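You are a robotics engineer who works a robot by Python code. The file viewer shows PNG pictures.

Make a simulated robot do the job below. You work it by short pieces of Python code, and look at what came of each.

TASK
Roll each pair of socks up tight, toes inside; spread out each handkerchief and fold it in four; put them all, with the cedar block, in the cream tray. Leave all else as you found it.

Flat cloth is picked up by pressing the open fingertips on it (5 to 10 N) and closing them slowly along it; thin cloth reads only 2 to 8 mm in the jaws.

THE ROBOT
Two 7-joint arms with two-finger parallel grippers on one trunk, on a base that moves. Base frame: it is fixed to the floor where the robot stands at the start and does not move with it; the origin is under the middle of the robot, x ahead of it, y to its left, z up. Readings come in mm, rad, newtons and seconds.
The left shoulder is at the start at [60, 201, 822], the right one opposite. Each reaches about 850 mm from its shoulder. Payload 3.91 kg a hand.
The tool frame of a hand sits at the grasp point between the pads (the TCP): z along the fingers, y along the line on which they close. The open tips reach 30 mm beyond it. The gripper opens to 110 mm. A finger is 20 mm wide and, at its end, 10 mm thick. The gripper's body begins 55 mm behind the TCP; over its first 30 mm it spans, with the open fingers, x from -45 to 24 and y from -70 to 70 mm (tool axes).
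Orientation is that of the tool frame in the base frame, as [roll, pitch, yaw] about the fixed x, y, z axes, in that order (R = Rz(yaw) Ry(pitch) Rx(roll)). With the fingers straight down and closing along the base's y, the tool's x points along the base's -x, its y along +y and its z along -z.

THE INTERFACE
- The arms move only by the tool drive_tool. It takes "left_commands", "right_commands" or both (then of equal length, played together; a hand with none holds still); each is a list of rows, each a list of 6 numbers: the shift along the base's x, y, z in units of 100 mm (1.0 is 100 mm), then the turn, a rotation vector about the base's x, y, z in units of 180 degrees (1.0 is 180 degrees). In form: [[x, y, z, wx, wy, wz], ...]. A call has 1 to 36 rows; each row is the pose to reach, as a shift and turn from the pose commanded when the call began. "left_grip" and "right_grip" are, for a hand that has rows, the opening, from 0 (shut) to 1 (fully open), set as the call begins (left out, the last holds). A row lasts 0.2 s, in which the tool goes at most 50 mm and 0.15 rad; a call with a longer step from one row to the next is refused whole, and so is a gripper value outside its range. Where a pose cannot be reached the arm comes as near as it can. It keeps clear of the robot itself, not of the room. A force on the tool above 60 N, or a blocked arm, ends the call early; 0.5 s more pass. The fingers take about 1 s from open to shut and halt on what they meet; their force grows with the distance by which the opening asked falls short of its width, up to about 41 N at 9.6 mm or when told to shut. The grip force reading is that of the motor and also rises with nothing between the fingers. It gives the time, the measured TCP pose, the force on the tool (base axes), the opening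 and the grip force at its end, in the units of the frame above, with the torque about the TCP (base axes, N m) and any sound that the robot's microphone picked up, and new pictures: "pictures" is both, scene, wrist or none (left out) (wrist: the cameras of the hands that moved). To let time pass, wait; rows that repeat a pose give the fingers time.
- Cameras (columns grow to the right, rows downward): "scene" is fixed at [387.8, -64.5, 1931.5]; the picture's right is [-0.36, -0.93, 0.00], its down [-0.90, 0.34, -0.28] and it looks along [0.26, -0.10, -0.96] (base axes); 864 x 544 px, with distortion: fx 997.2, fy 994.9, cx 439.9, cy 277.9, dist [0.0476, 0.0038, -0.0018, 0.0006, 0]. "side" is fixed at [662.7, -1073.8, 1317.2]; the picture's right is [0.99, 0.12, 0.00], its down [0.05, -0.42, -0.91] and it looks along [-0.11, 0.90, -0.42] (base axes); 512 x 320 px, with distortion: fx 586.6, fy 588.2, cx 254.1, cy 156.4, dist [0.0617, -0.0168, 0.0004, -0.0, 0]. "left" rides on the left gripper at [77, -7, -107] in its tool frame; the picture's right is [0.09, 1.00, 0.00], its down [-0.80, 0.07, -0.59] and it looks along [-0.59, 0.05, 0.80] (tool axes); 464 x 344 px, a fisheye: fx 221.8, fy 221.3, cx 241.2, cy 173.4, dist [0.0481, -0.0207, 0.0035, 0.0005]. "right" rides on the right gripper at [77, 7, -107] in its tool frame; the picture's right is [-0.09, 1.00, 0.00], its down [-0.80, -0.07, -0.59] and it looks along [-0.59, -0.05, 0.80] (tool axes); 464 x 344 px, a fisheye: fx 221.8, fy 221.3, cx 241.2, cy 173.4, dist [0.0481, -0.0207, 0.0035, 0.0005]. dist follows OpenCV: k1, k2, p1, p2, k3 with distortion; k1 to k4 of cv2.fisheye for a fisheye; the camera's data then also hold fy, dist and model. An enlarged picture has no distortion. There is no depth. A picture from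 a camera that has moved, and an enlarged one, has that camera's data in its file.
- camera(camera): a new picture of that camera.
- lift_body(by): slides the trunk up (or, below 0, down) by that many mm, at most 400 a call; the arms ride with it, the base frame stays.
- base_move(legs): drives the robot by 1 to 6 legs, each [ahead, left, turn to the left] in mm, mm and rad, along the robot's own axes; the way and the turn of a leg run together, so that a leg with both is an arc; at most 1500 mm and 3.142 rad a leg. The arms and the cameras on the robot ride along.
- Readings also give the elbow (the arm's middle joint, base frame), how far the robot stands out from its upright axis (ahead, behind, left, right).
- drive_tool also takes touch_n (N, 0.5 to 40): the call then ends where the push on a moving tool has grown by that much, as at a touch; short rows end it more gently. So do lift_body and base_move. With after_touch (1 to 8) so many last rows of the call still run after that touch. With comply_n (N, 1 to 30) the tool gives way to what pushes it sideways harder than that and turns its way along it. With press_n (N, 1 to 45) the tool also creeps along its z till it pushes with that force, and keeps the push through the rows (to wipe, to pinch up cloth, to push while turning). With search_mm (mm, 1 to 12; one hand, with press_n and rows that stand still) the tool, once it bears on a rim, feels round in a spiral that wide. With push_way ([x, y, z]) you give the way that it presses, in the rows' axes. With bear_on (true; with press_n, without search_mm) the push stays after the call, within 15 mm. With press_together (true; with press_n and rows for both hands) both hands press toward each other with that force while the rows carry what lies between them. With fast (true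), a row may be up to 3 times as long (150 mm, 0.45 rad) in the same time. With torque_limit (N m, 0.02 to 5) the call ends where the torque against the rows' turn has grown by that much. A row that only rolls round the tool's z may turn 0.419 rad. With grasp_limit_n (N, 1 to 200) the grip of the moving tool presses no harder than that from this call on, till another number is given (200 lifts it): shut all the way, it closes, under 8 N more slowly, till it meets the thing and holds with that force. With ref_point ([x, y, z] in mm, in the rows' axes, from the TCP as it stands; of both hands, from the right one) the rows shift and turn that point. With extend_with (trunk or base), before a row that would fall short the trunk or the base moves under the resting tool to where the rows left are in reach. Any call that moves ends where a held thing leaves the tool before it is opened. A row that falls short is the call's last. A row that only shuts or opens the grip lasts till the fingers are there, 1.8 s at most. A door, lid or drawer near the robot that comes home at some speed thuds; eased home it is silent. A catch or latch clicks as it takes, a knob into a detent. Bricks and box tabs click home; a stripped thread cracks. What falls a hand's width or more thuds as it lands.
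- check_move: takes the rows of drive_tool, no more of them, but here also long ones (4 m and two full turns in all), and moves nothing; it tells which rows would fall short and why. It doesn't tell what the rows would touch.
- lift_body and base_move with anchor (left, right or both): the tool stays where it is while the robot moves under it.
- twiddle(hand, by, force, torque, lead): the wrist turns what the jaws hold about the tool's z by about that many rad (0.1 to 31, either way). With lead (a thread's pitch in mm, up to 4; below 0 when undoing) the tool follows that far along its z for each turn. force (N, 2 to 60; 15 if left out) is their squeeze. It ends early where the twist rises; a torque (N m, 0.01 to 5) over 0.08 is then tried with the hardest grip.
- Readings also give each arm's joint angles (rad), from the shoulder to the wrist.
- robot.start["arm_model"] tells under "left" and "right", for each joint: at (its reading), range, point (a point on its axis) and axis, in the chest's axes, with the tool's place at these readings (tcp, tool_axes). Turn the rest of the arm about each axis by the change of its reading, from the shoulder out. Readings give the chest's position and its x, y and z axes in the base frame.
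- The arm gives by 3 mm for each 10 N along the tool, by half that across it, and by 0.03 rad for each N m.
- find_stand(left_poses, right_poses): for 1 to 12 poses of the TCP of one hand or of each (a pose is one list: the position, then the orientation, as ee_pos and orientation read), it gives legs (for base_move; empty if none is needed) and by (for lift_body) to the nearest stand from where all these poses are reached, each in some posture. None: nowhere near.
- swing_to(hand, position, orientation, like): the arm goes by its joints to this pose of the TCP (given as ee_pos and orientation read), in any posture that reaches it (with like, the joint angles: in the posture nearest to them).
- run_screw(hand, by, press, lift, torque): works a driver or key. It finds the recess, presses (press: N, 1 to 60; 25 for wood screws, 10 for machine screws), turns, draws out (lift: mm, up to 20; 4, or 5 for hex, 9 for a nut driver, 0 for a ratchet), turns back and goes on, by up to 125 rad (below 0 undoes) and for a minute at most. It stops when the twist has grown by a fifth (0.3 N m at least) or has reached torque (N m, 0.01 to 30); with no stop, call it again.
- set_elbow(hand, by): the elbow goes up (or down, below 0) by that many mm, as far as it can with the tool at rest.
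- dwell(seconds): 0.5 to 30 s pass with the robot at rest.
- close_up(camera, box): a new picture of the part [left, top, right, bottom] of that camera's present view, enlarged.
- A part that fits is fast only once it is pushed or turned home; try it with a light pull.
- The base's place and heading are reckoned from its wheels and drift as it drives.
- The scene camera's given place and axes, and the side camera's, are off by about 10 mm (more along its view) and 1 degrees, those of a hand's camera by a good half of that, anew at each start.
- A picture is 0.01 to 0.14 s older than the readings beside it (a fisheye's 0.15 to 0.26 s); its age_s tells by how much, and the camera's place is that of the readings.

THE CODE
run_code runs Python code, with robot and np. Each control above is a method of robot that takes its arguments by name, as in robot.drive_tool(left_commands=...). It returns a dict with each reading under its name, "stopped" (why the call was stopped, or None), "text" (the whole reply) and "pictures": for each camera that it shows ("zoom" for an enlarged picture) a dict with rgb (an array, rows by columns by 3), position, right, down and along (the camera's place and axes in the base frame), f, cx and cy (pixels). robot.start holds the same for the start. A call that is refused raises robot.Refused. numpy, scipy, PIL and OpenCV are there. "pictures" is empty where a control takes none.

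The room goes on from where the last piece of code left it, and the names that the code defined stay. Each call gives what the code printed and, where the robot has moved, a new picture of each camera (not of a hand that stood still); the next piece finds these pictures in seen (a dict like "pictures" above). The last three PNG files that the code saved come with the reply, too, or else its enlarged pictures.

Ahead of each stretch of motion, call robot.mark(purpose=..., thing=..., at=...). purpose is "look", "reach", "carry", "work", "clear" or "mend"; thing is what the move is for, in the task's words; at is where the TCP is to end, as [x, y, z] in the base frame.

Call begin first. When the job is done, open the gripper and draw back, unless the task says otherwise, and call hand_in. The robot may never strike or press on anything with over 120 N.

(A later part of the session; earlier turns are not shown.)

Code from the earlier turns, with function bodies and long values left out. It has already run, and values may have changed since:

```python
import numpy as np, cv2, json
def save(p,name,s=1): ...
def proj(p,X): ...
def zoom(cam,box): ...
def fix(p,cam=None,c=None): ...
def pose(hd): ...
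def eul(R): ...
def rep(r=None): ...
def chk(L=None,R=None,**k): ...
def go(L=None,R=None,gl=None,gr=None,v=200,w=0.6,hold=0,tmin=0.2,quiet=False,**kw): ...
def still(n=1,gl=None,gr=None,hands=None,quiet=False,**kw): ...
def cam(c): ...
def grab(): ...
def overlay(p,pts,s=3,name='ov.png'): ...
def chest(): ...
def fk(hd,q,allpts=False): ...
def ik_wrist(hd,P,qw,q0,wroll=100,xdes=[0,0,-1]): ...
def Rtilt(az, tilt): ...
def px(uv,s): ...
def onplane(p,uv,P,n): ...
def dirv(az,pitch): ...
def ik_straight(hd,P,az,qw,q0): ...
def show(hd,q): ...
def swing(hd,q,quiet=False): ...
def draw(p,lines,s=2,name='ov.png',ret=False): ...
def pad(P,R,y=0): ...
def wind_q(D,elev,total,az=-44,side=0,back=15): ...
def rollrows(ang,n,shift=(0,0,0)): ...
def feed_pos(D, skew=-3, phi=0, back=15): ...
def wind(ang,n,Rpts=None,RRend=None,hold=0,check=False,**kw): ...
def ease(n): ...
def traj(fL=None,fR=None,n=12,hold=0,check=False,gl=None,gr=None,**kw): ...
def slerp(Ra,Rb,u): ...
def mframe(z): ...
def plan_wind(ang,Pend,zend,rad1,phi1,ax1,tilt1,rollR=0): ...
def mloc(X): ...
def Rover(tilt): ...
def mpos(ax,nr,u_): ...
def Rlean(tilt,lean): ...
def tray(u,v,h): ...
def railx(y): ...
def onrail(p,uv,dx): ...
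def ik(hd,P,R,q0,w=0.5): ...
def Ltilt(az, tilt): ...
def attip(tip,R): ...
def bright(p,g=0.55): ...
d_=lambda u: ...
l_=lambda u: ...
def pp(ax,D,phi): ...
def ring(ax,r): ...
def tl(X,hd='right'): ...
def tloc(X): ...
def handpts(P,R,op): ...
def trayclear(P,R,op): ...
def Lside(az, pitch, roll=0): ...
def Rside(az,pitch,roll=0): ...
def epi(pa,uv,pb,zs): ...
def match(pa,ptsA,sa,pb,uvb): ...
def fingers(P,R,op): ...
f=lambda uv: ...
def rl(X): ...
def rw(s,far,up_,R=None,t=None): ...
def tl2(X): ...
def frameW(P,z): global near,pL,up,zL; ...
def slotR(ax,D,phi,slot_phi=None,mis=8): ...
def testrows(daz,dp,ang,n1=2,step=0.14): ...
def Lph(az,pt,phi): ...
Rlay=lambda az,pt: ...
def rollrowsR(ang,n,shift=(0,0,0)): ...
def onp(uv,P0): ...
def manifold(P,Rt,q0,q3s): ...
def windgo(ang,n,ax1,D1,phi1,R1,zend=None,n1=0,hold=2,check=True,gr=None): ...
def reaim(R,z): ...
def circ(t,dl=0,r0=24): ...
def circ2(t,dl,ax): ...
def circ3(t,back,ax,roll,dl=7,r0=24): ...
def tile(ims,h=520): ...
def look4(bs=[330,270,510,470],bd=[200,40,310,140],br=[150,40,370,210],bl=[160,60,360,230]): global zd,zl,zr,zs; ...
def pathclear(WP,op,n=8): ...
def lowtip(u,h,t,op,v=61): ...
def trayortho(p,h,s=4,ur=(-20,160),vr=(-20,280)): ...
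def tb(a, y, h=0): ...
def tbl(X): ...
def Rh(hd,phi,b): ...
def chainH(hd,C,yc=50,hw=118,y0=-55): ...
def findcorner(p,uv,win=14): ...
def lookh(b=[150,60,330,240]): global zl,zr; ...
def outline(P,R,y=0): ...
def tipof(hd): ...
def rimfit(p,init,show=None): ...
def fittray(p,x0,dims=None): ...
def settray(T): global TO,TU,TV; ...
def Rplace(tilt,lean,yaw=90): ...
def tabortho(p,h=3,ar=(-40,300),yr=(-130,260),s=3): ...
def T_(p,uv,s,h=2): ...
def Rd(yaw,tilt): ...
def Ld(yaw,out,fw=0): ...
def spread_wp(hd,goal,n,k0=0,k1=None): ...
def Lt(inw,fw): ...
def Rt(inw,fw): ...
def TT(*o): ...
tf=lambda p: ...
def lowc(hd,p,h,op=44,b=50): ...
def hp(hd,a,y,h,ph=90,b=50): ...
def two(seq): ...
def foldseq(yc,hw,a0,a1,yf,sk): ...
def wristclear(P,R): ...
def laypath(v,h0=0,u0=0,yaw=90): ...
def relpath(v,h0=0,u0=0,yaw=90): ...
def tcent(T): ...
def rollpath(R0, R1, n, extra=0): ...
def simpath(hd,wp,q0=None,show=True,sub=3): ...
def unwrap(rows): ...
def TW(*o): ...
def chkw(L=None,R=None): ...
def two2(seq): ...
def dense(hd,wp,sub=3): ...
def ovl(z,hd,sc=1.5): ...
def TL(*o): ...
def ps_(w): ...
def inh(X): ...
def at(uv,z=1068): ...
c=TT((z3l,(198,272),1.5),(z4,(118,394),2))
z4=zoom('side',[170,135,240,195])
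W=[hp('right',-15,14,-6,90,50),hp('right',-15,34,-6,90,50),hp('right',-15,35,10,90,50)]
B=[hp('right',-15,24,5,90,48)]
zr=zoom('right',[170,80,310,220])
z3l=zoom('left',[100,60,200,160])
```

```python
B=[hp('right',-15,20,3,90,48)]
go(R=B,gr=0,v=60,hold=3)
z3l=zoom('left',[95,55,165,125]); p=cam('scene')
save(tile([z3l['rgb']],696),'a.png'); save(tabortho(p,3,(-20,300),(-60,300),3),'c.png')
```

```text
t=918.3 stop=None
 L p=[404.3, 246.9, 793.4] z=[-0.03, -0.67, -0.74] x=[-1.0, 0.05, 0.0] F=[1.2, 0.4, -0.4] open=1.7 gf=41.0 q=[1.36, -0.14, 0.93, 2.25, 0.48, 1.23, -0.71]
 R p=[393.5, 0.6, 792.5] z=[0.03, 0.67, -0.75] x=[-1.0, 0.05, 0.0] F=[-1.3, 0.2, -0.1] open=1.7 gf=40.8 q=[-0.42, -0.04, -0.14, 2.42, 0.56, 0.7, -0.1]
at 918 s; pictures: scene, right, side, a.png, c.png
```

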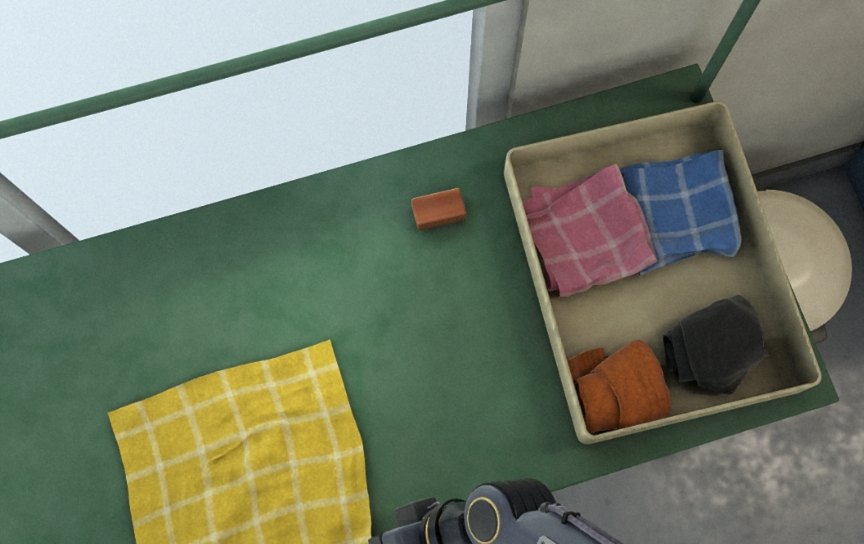

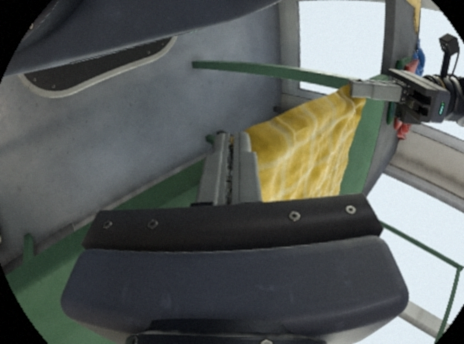

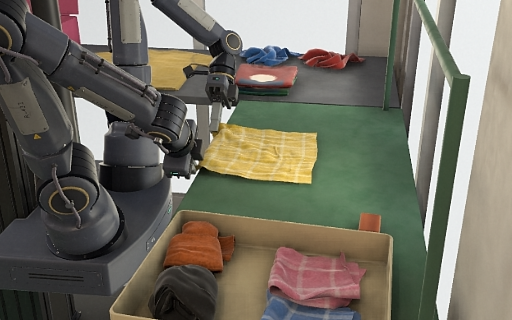

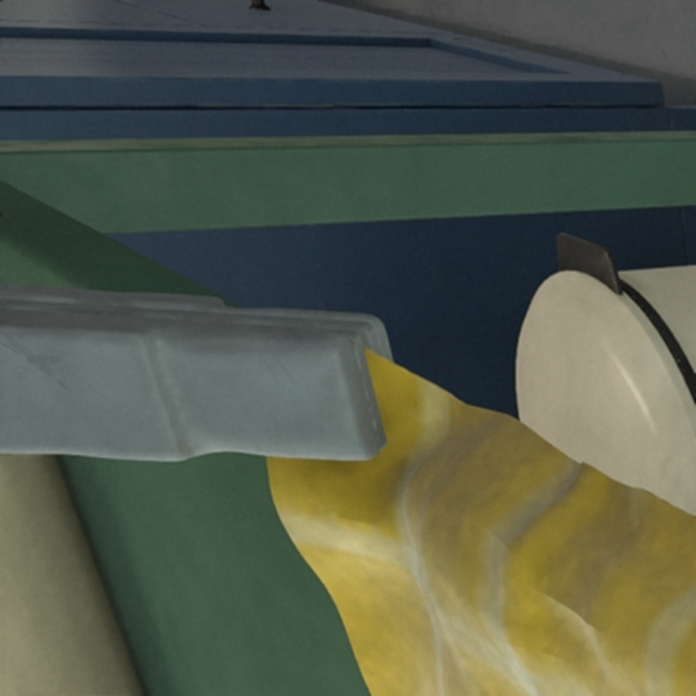

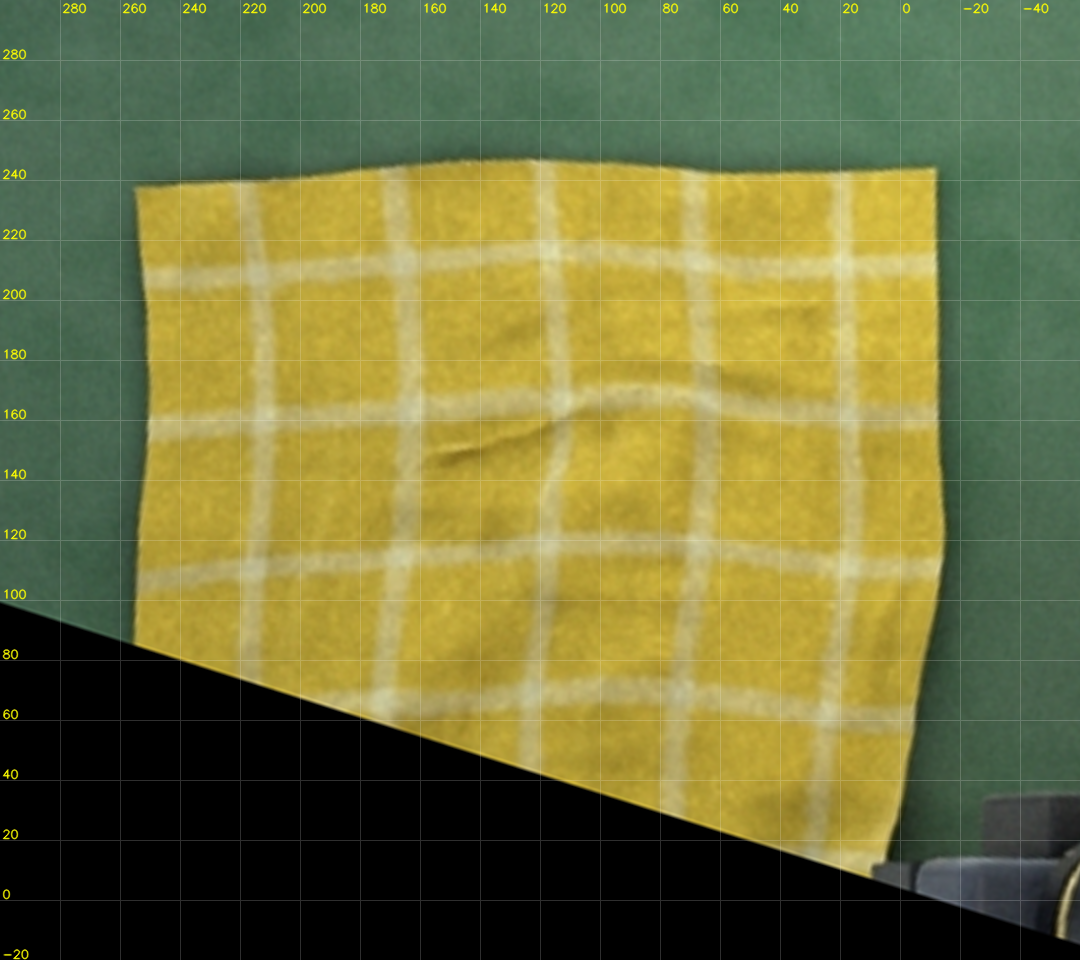

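```python
seq=foldseq(123,109,-16,232,124,-5); seq[-1]=(232,124,109,22,252,-45,-5,0)
FD=two(seq)
wc=[wristclear(*w) for w in dense('right',FD['R'],2)]; print(wc)
r=chk(**FD,v=110,w=0.7)
if 'every row' in r['text'] and min(wc)>25:
    robot.mark(purpose='work',thing='fold yellow handkerchief in half',at=FD['R'][-1][0].round().tolist())
    go(**FD,v=110,w=0.7)
    p=cam('scene'); save(tabortho(p,3,(40,300),(-60,300),3),'b.png'); lookh([130,30,350,250])
```

```text
[99, 92, 78, 58, 48, 53, 53, 62, 70, 80, 90, 101]
26 rows: every row is in reach
t=924.0 stop=None
 L p=[640.8, 242.8, 809.0] z=[0.18, -0.72, -0.67] x=[0.95, -0.04, 0.3] F=[1.3, -0.1, -0.4] open=1.7 gf=41.2 q=[0.48, 0.44, 0.37, 1.63, 0.39, 1.01, 2.58]
 R p=[637.4, -18.1, 808.9] z=[0.26, 0.69, -0.67] x=[0.95, -0.05, 0.31] F=[-0.8, 0.3, -1.0] open=1.7 gf=41.1 q=[-0.52, 0.48, -0.57, 1.78, 0.95, 0.87, 2.44]
at 924 s; pictures: scene, right, left, side, b.png, a.png
```

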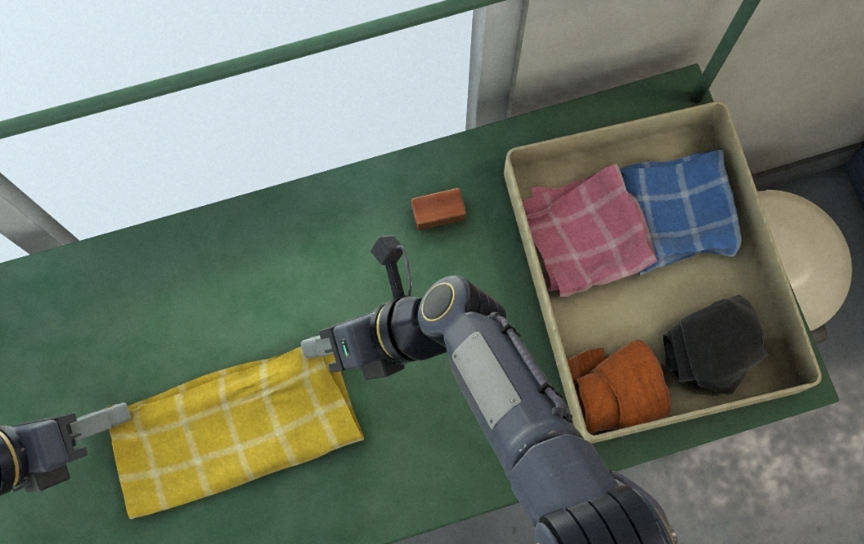

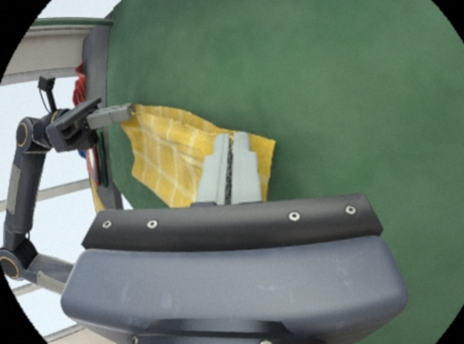

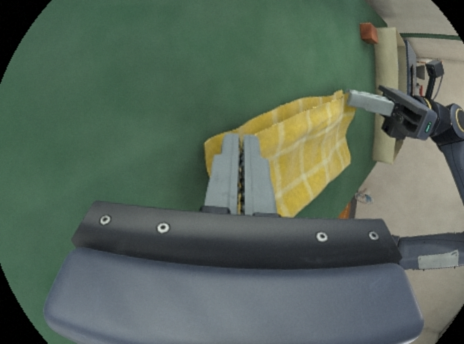

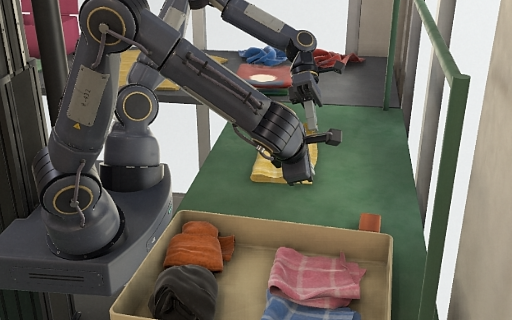

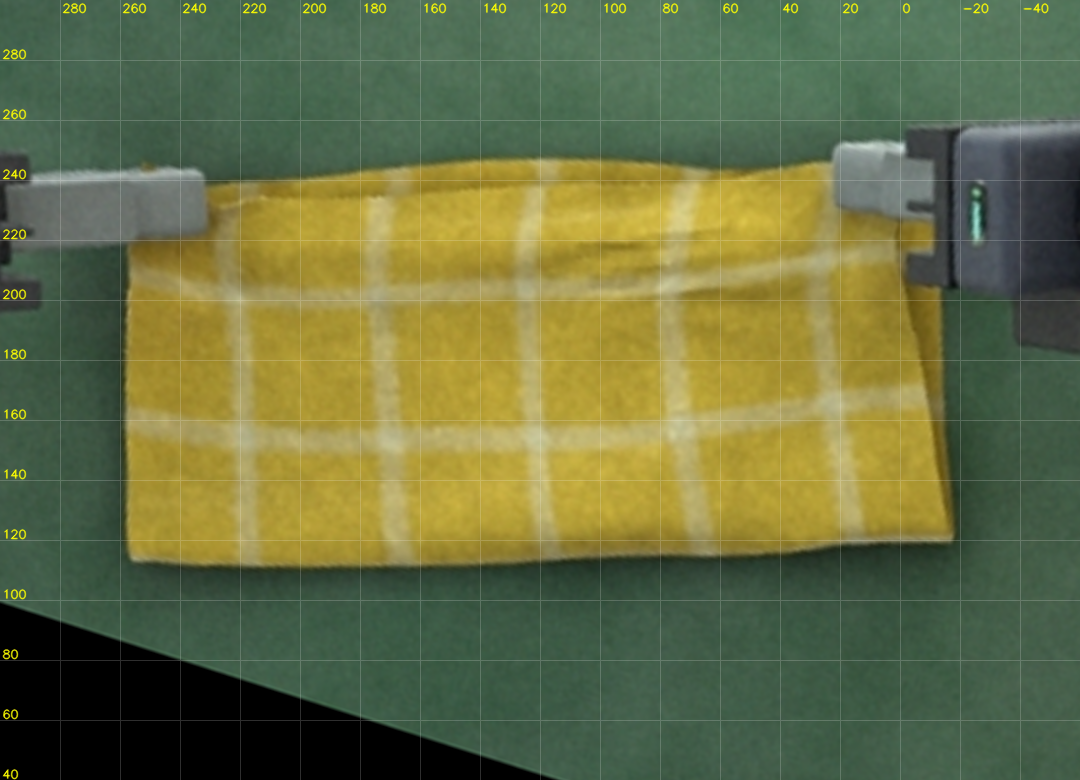

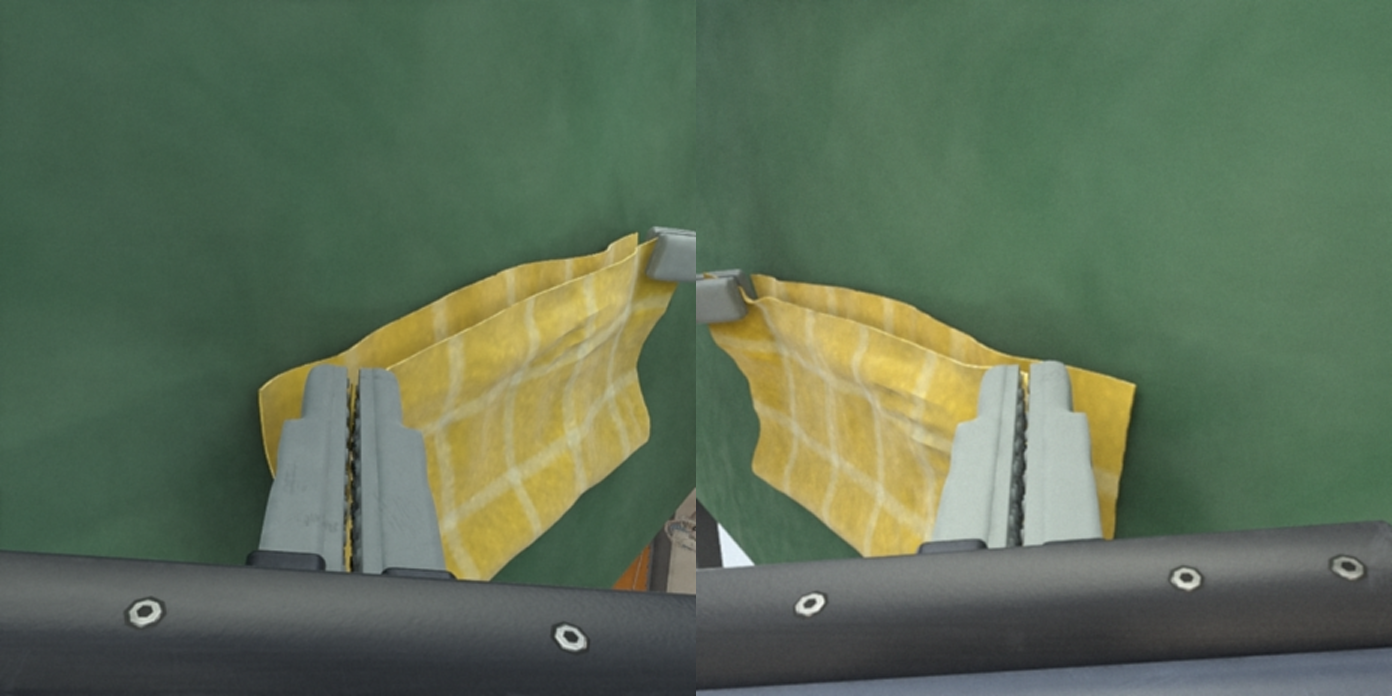

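```python
W=two([(233,123,109+34,26,252,-45,-5,0),(233,123,109+60,52,246,-46,-5,0)])
robot.mark(purpose='clear',thing='yellow handkerchief',at=W['R'][-1][0].round().tolist())
still(2,gl=13,gr=13,quiet=True)
go(**W,v=[50,90])
p=cam('scene'); save(tabortho(p,3,(40,300),(-60,300),3),'b.png'); lookh([150,30,350,230])
```

```text
t=926.8 stop=None
 L p=[642.4, 301.4, 838.6] z=[0.26, -0.71, -0.66] x=[0.91, -0.05, 0.41] F=[1.6, 0.6, -0.2] open=12.5 gf=0.0 q=[0.62, 0.39, 0.4, 1.56, 0.41, 1.1, 2.44]
 R p=[633.7, -79.0, 838.0] z=[0.32, 0.68, -0.66] x=[0.91, -0.04, 0.4] F=[-1.1, -0.1, -0.9] open=12.5 gf=0.0 q=[-0.46, 0.36, -0.62, 1.79, 0.87, 0.93, 2.35]
at 927 s; pictures: scene, right, left, side, b.png, a.png
```

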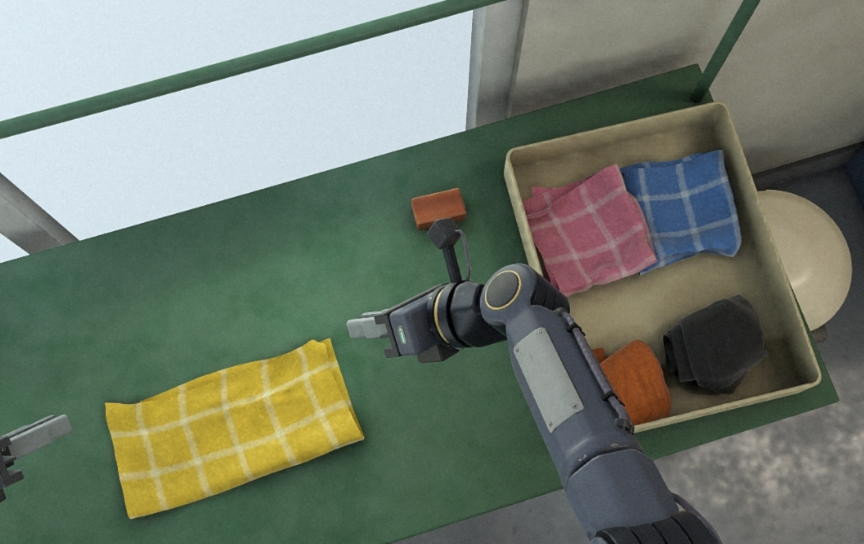

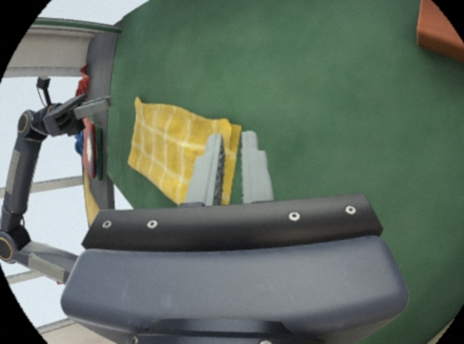

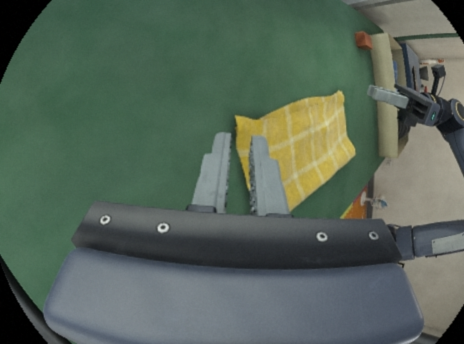

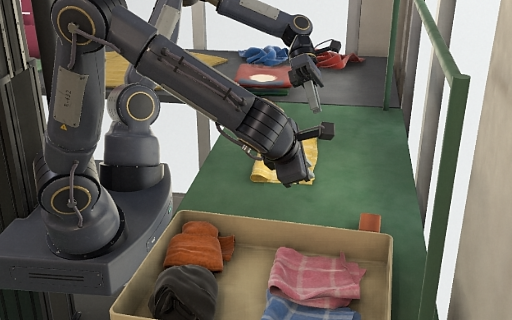

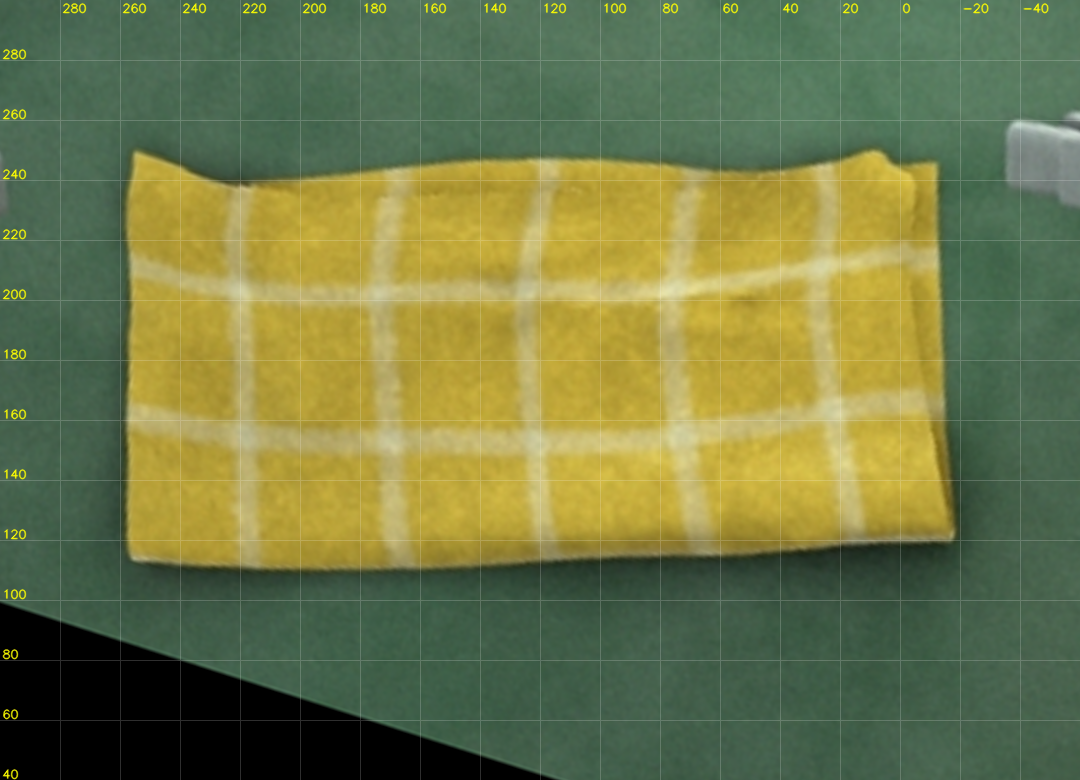

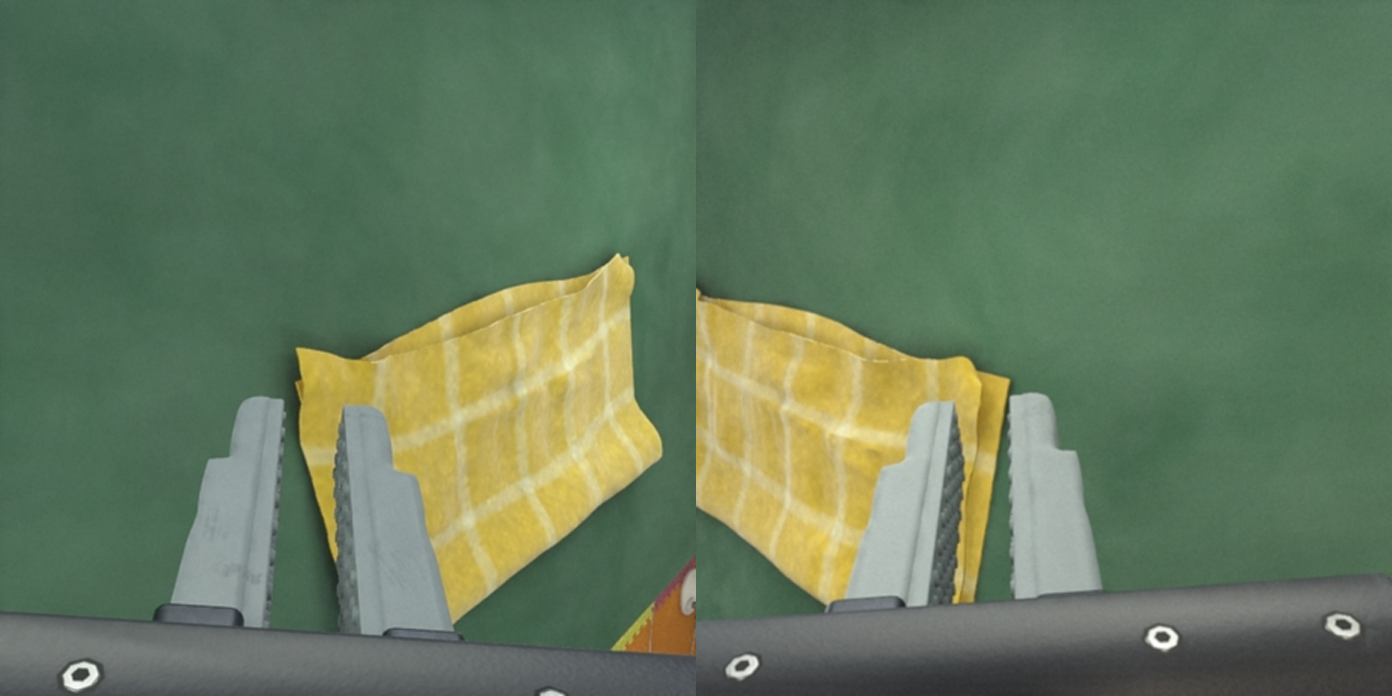

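```python
Rg=Rd(-1,0); Pg=tb(178,123,42)
Rs,ro=rollpath(pose('right')[1],Rg,5,0); print(ro)
P0=pose('right')[0]
WR=[(P0+(Pg-P0)*u+np.array([0,0,dz]),R_) for u,dz,R_ in zip([.15,.42,.7,.92,1],[22,38,42,30,-5],Rs)]
PL0,RL0=pose('left'); PLe=np.array([540,390,930.])
WL=[(PL0+(PLe-PL0)*u,RL0) for u in[.3,.62,.88,1,1]]
chkw(WL,WR)
robot.mark(purpose='reach',thing='yellow handkerchief',at=WR[-1][0].round().tolist())
go(L=WL,R=WR,gl=110,gr=84,v=[150,150,150,120,60],w=0.7)
zr=zoom('right',[60,0,404,230]); save(tile([zr['rgb']],696),'a.png')
```

```text
-168.99737287874856
every row is in reach
t=932.7 stop=None
 L p=[540.2, 389.8, 929.6] z=[0.26, -0.71, -0.66] x=[0.91, -0.05, 0.41] F=[1.3, 0.6, -0.5] open=109.6 gf=0.0 q=[0.83, 0.09, 0.3, 1.52, 0.51, 1.53, 2.32]
 R p=[591.1, 113.8, 804.7] z=[-0.01, -0.0, -1.0] x=[-1.0, 0.07, 0.01] F=[-0.6, 0.8, -0.7] open=83.5 gf=0.0 q=[-0.77, 0.77, -0.18, 1.33, -0.17, 1.26, 0.77]
at 933 s; pictures: scene, right, left, side, a.png
```

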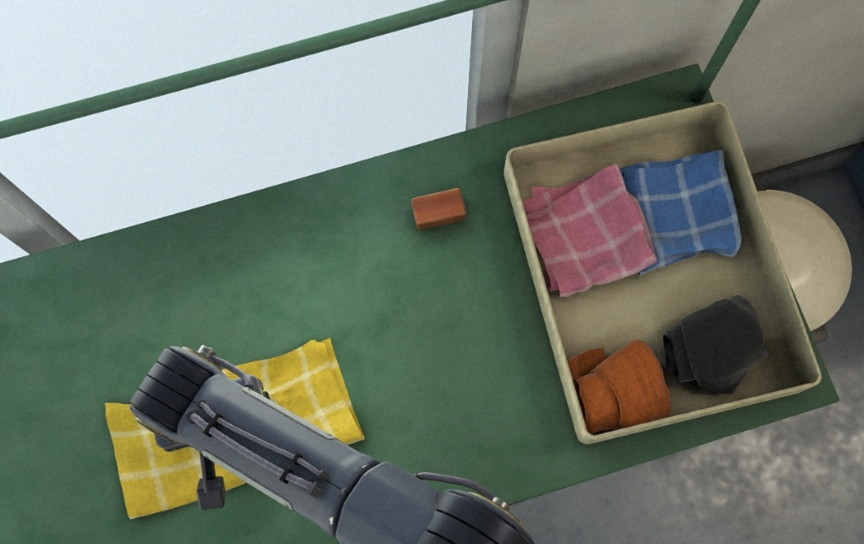

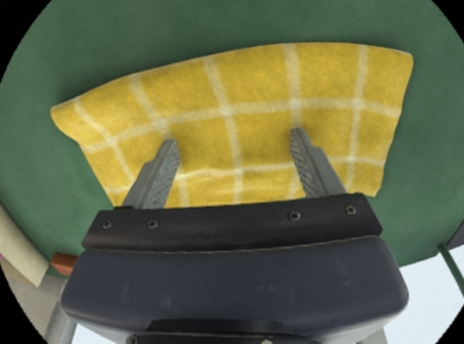

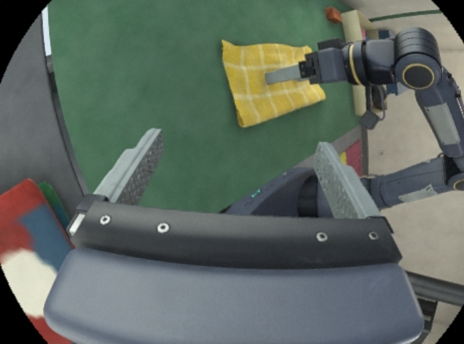

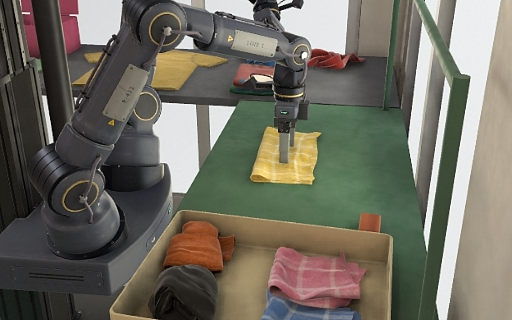

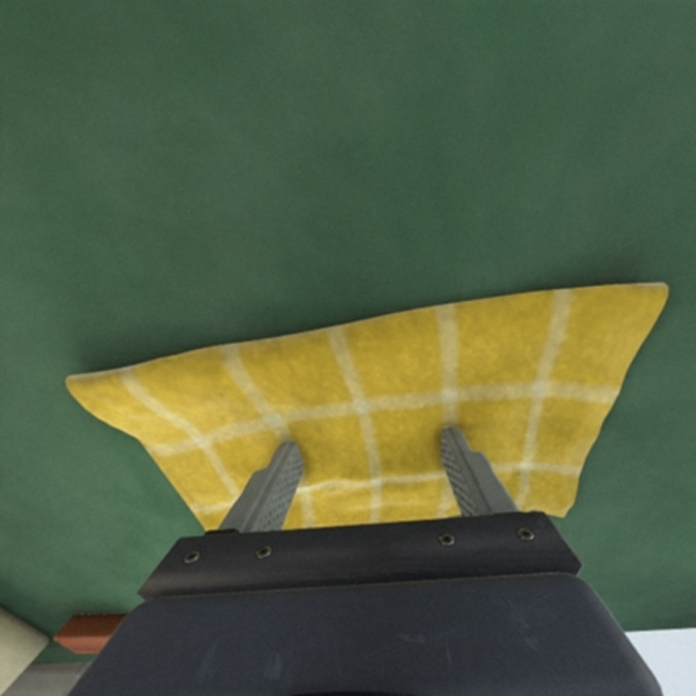

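```python
robot.mark(purpose='work',thing='fold yellow handkerchief in four',at=tb(178,123,75).round().tolist())
still(3,hands=['right'],press_n=8,quiet=True)
still(6,gr=0,press_n=8)
P,R=pose('right'); go(R=[(P+[0,0,45],Rg)],v=60)
zr=zoom('right',[100,20,364,230]); zs=zoom('side',[235,100,335,195])
save(tile([zr['rgb'],zs['rgb']],600),'a.png')
```

```text
t=936.8 stop=None
 L p=[540.1, 389.8, 929.6] z=[0.26, -0.71, -0.66] x=[0.91, -0.05, 0.41] F=[1.3, 0.6, -0.5] open=109.6 gf=0.0 q=[0.83, 0.09, 0.3, 1.52, 0.51, 1.53, 2.32]
 R p=[591.3, 114.7, 801.7] z=[0.0, 0.0, -1.0] x=[-1.0, 0.07, -0.0] F=[-1.5, 1.2, 7.6] open=8.2 gf=39.9 q=[-0.77, 0.77, -0.18, 1.34, -0.17, 1.24, 0.77]
t=939.0 stop=None
 L p=[540.2, 389.9, 929.6] z=[0.26, -0.71, -0.66] x=[0.91, -0.05, 0.41] F=[1.4, 0.6, -0.5] open=109.6 gf=0.0 q=[0.83, 0.09, 0.3, 1.52, 0.51, 1.54, 2.32]
 R p=[591.6, 113.7, 842.0] z=[-0.0, -0.0, -1.0] x=[-1.0, 0.07, -0.0] F=[-0.1, 0.5, -0.5] open=8.2 gf=39.9 q=[-0.78, 0.74, -0.17, 1.26, -0.17, 1.36, 0.76]
at 939 s; pictures: scene, right, side, a.png
```

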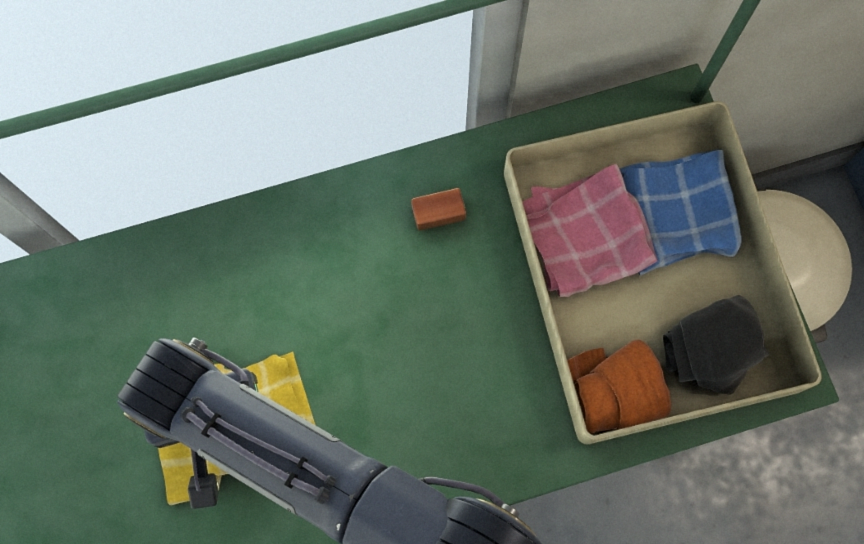

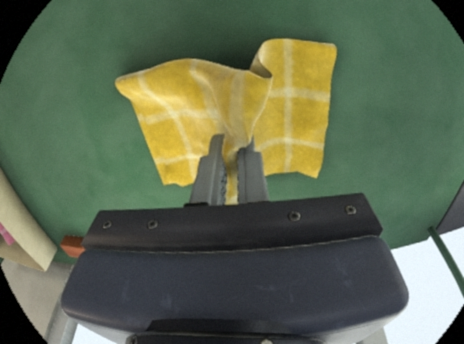

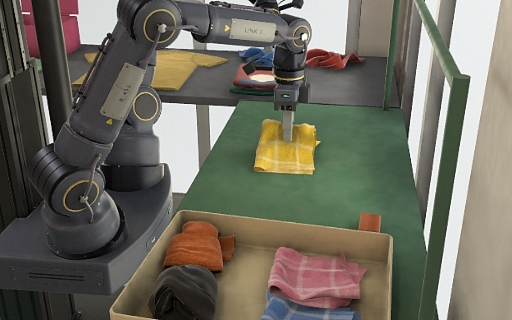

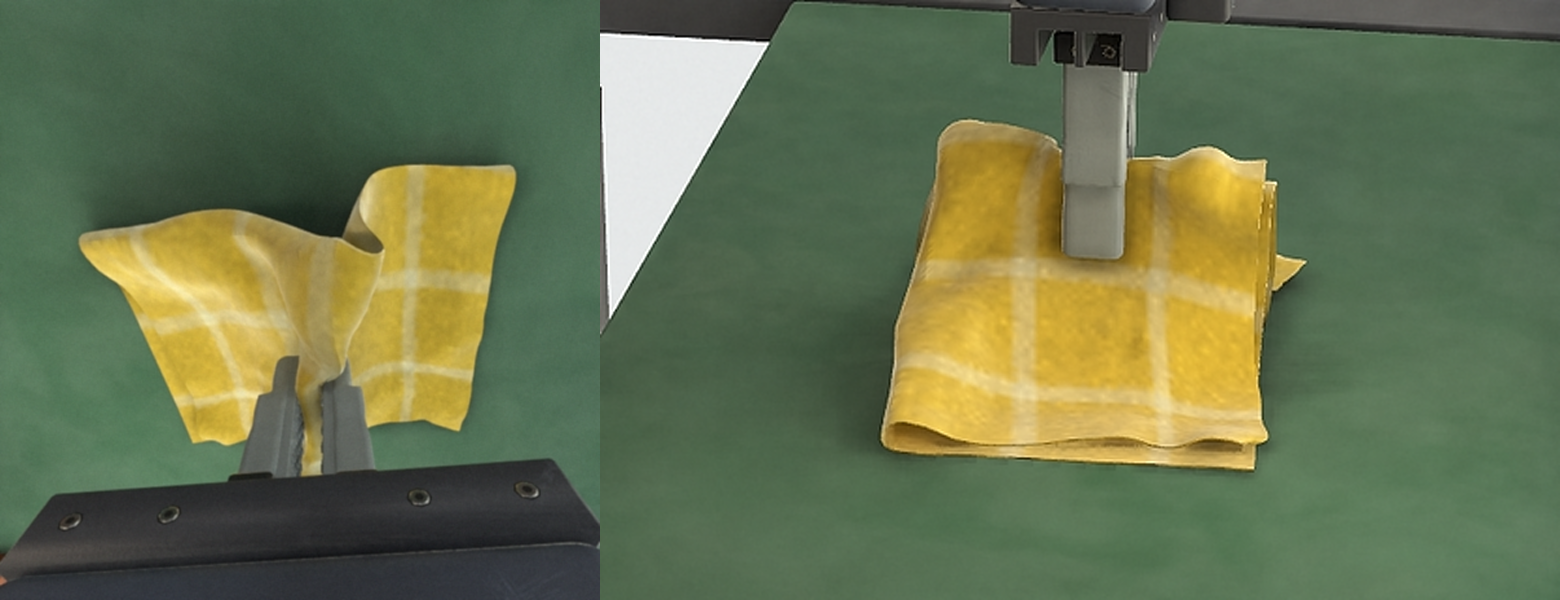

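```python
dY=np.array([0,2.5,0])   # drift of the base since the tray frame was fitted
v_=191
UP=[(tb(178,121,130),Rd(9,0)),(tb(188,70,205),Rd(35,4)),(tb(225,-100,225),Rplace(13,0,68)),attip(tray(262,90,192)+dY,Rplace(21,0,88)),attip(tray(296,v_,168)+dY,Rplace(24,0,90))]
chkw(None,UP); _=simpath('right',UP)
robot.mark(purpose='carry',thing='yellow handkerchief',at=tray(210,v_,65).round().tolist())
go(R=UP,v=[90,160,180,180,130],w=0.7)
zr=zoom('right',[100,0,384,230]); zs=zoom('side',[240,170,440,320]); z1=zoom('scene',[520,90,780,290])
save(tile([zr['rgb'],z1['rgb']],600),'a.png'); save(tile([zs['rgb']],700),'b.png')
```

```text
every row is in reach
r [-0.78  0.72 -0.13  1.12 -0.19  1.53  0.59] 0.0 elbow [ 353.  -88. 1116.] wrist [ 592.  112. 1097.]
r [-0.72  0.6  -0.06  1.02 -0.29  1.67  0.08] 0.0 elbow [ 339. -124. 1128.] wrist [ 585.   61. 1172.]
r [-0.45  0.33 -0.07  1.2  -0.41  1.54 -0.72] 0.0 elbow [ 293. -211. 1140.] wrist [ 583. -106. 1187.]
r [ 0.11  0.37 -0.14  0.9  -0.23  1.43 -1.73] 0.0 elbow [ 314. -268. 1115.] wrist [ 606. -362. 1178.]
r [ 0.37  0.55 -0.11  0.59 -0.09  1.45 -1.99] 0.0 elbow [ 358. -307. 1072.] wrist [ 616. -465. 1149.]
t=945.7 stop=None
 L p=[539.9, 388.8, 930.2] z=[0.26, -0.71, -0.66] x=[0.91, -0.05, 0.41] F=[1.5, 0.6, -0.4] open=109.6 gf=0.0 q=[0.83, 0.09, 0.3, 1.52, 0.51, 1.54, 2.32]
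 R p=[697.0, -474.7, 967.1] z=[0.4, -0.05, -0.91] x=[-0.13, -0.99, 0.0] F=[-0.3, 0.5, -1.0] open=2.6 gf=17.7 q=[0.37, 0.54, -0.1, 0.61, -0.1, 1.45, -1.98]
at 946 s; pictures: scene, right, side, a.png, b.png
```

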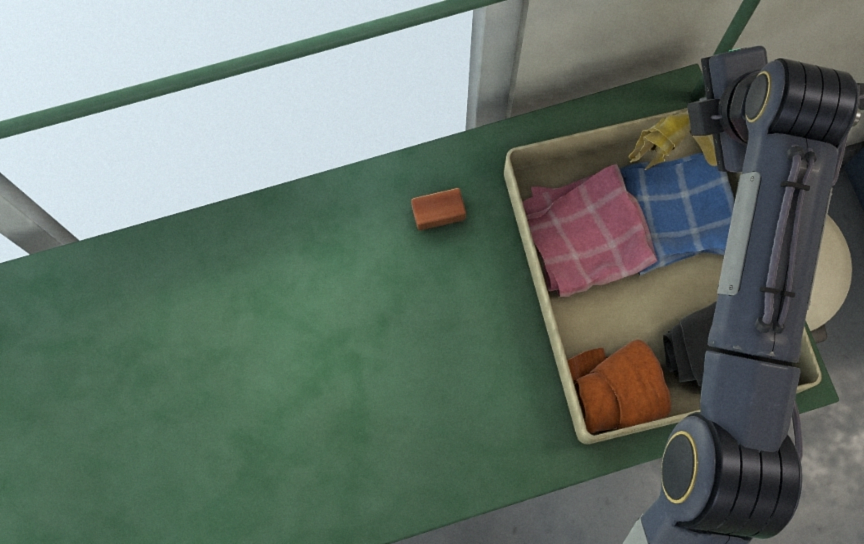

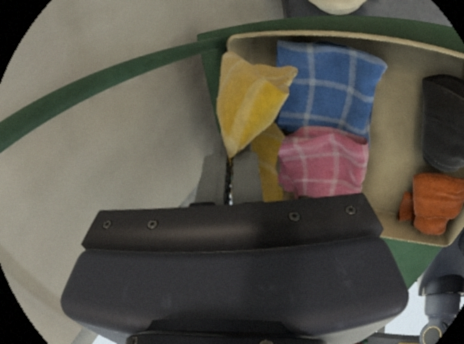

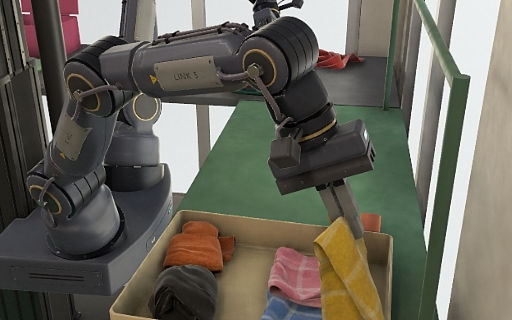

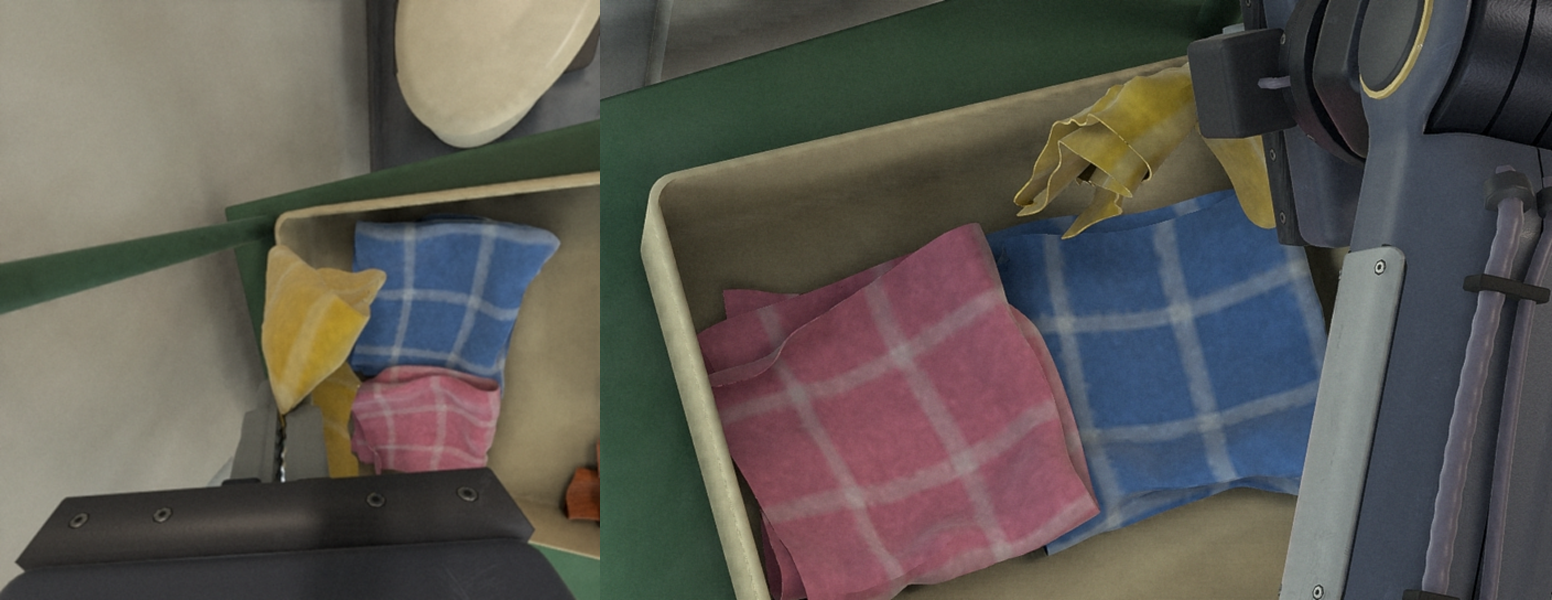

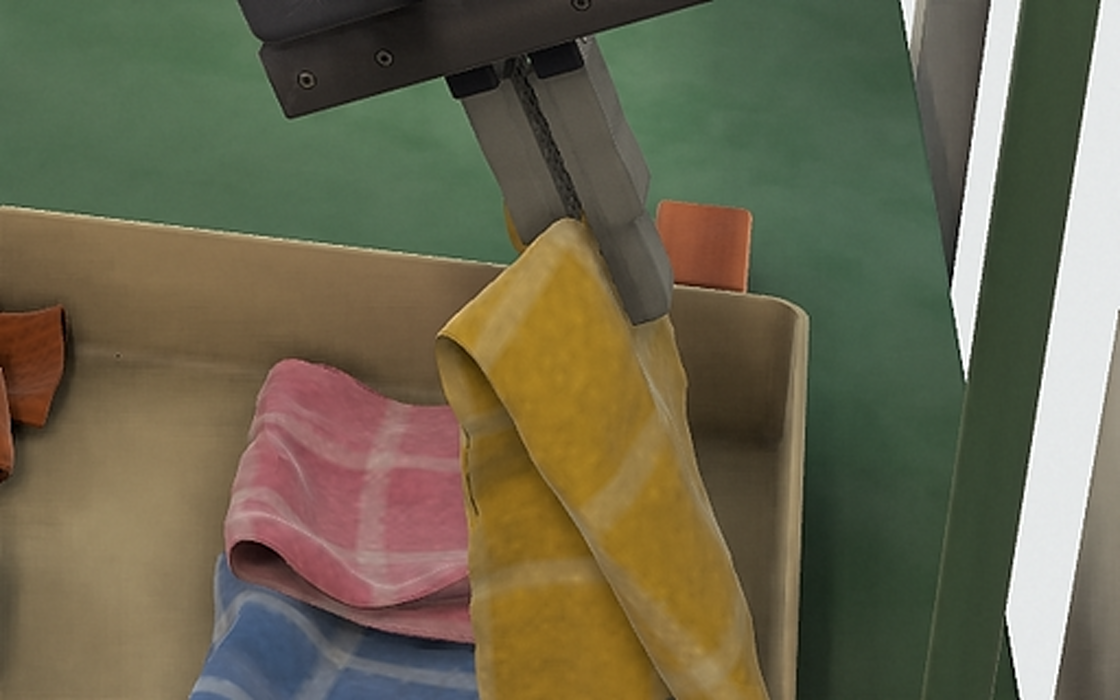

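```python
z5=zoom('scene',[615,95,735,180]); pl=cam('left')
uv=proj(fix(pl),tray(296,191,120)); print(uv)
zl=zoom('left',[uv[0]-40,max(0,uv[1]-40),uv[0]+40,uv[1]+40])
save(tile([z5['rgb']],816),'a.png'); save(tile([zl['rgb']],696),'b.png')
sr=600/464; s1=600/544
for n,a,b in[('blue cross far-right',(410,234),(1297-600,268)),('blue cross far-mid',(405,297),(1181-600,310)),('blue cross near-mid',(474,300),(1210-600,423)),('blue cross far-left',(398,358),(1063-600,325)),('blue cross near-left',(462,361),(1093-600,437)),('pink cross far',(397,396),(902-600,355)),('pink cross near',(442,391),(962-600,461))]:
    print(n,TL((zr,a,sr),(z1,b,s1)))
```

```text
[388.9412022   34.47953964]
blue cross far-right (array([258., 242.,  35.]), array([0.8, 0.8]))
blue cross far-mid (array([258., 199.,  17.]), array([2., 2.]))
blue cross near-mid (array([209., 196.,  15.]), array([1.3, 1.3]))
blue cross far-left (array([260., 149.,  23.]), array([0.4, 0.4]))
blue cross near-left (array([211., 149.,  20.]), array([1.3, 1.3]))
pink cross far (array([266.,  92.,  -9.]), array([5.2, 5.2]))
pink cross near (array([221., 103., -11.]), array([1.7, 1.7]))
at 946 s; pictures: a.png, b.png
```

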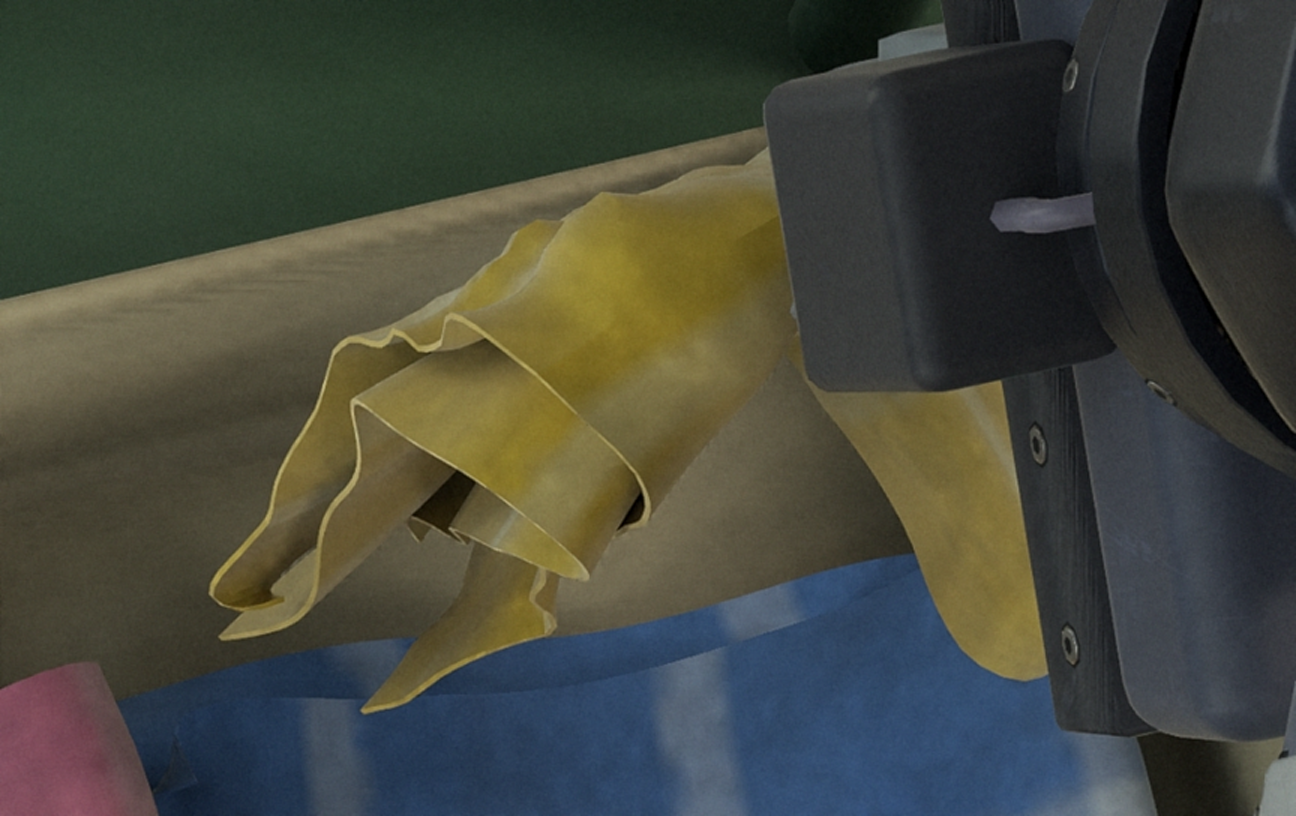

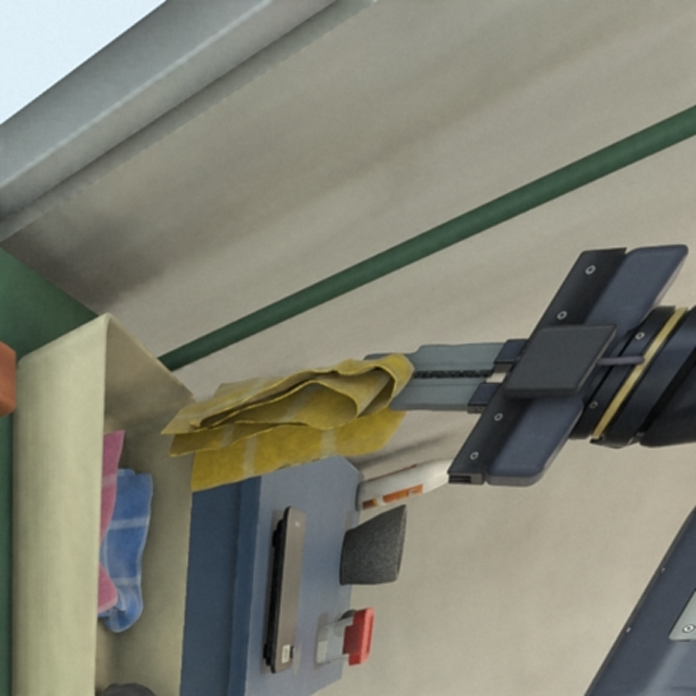

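```python
v_=188
LP=[attip(tray(u,v_,h)+dY,Rplace(t,0,90)) for u,h,t in [(290,140,24),(282,122,23),(258,105,22),(233,76,22),(211,50,24),(201,39,25)]]
print([trayclear(P_,R_,3) for P_,R_ in LP])
robot.mark(purpose='carry',thing='yellow handkerchief',at=LP[-1][0].round().tolist())
go(R=LP,v=[80,60,70,80,70,45],w=0.7)
zr=zoom('right',[60,0,340,230]); zs=zoom('side',[240,210,410,320]); z1=zoom('scene',[560,110,780,290])
save(tile([zr['rgb'],z1['rgb']],600),'a.png'); save(tile([zs['rgb']],700),'b.png')
```

```text
Traceback (most recent call last):
  File "code366", line 4, in <module>
    print([trayclear(P_,R_,3) for P_,R_ in LP])
           ~~~~~~~~~^^^^^^^^^
  File "code103", line 22, in trayclear
    return dict(near=round(box(-7,1,-7,TW+7),0),far=round(box(TL-1,TL+8,-7,TW+7),0),left=round(box(-7,TL+8,-7,1),0),right=round(box(-7,TL+8,TW-1,TW+9),0),floor=round(h.min(),0))
                                       ~~^~
TypeError: unsupported operand type(s) for +: 'function' and 'int'
at 946 s; pictures: none, as the robot has not moved
```

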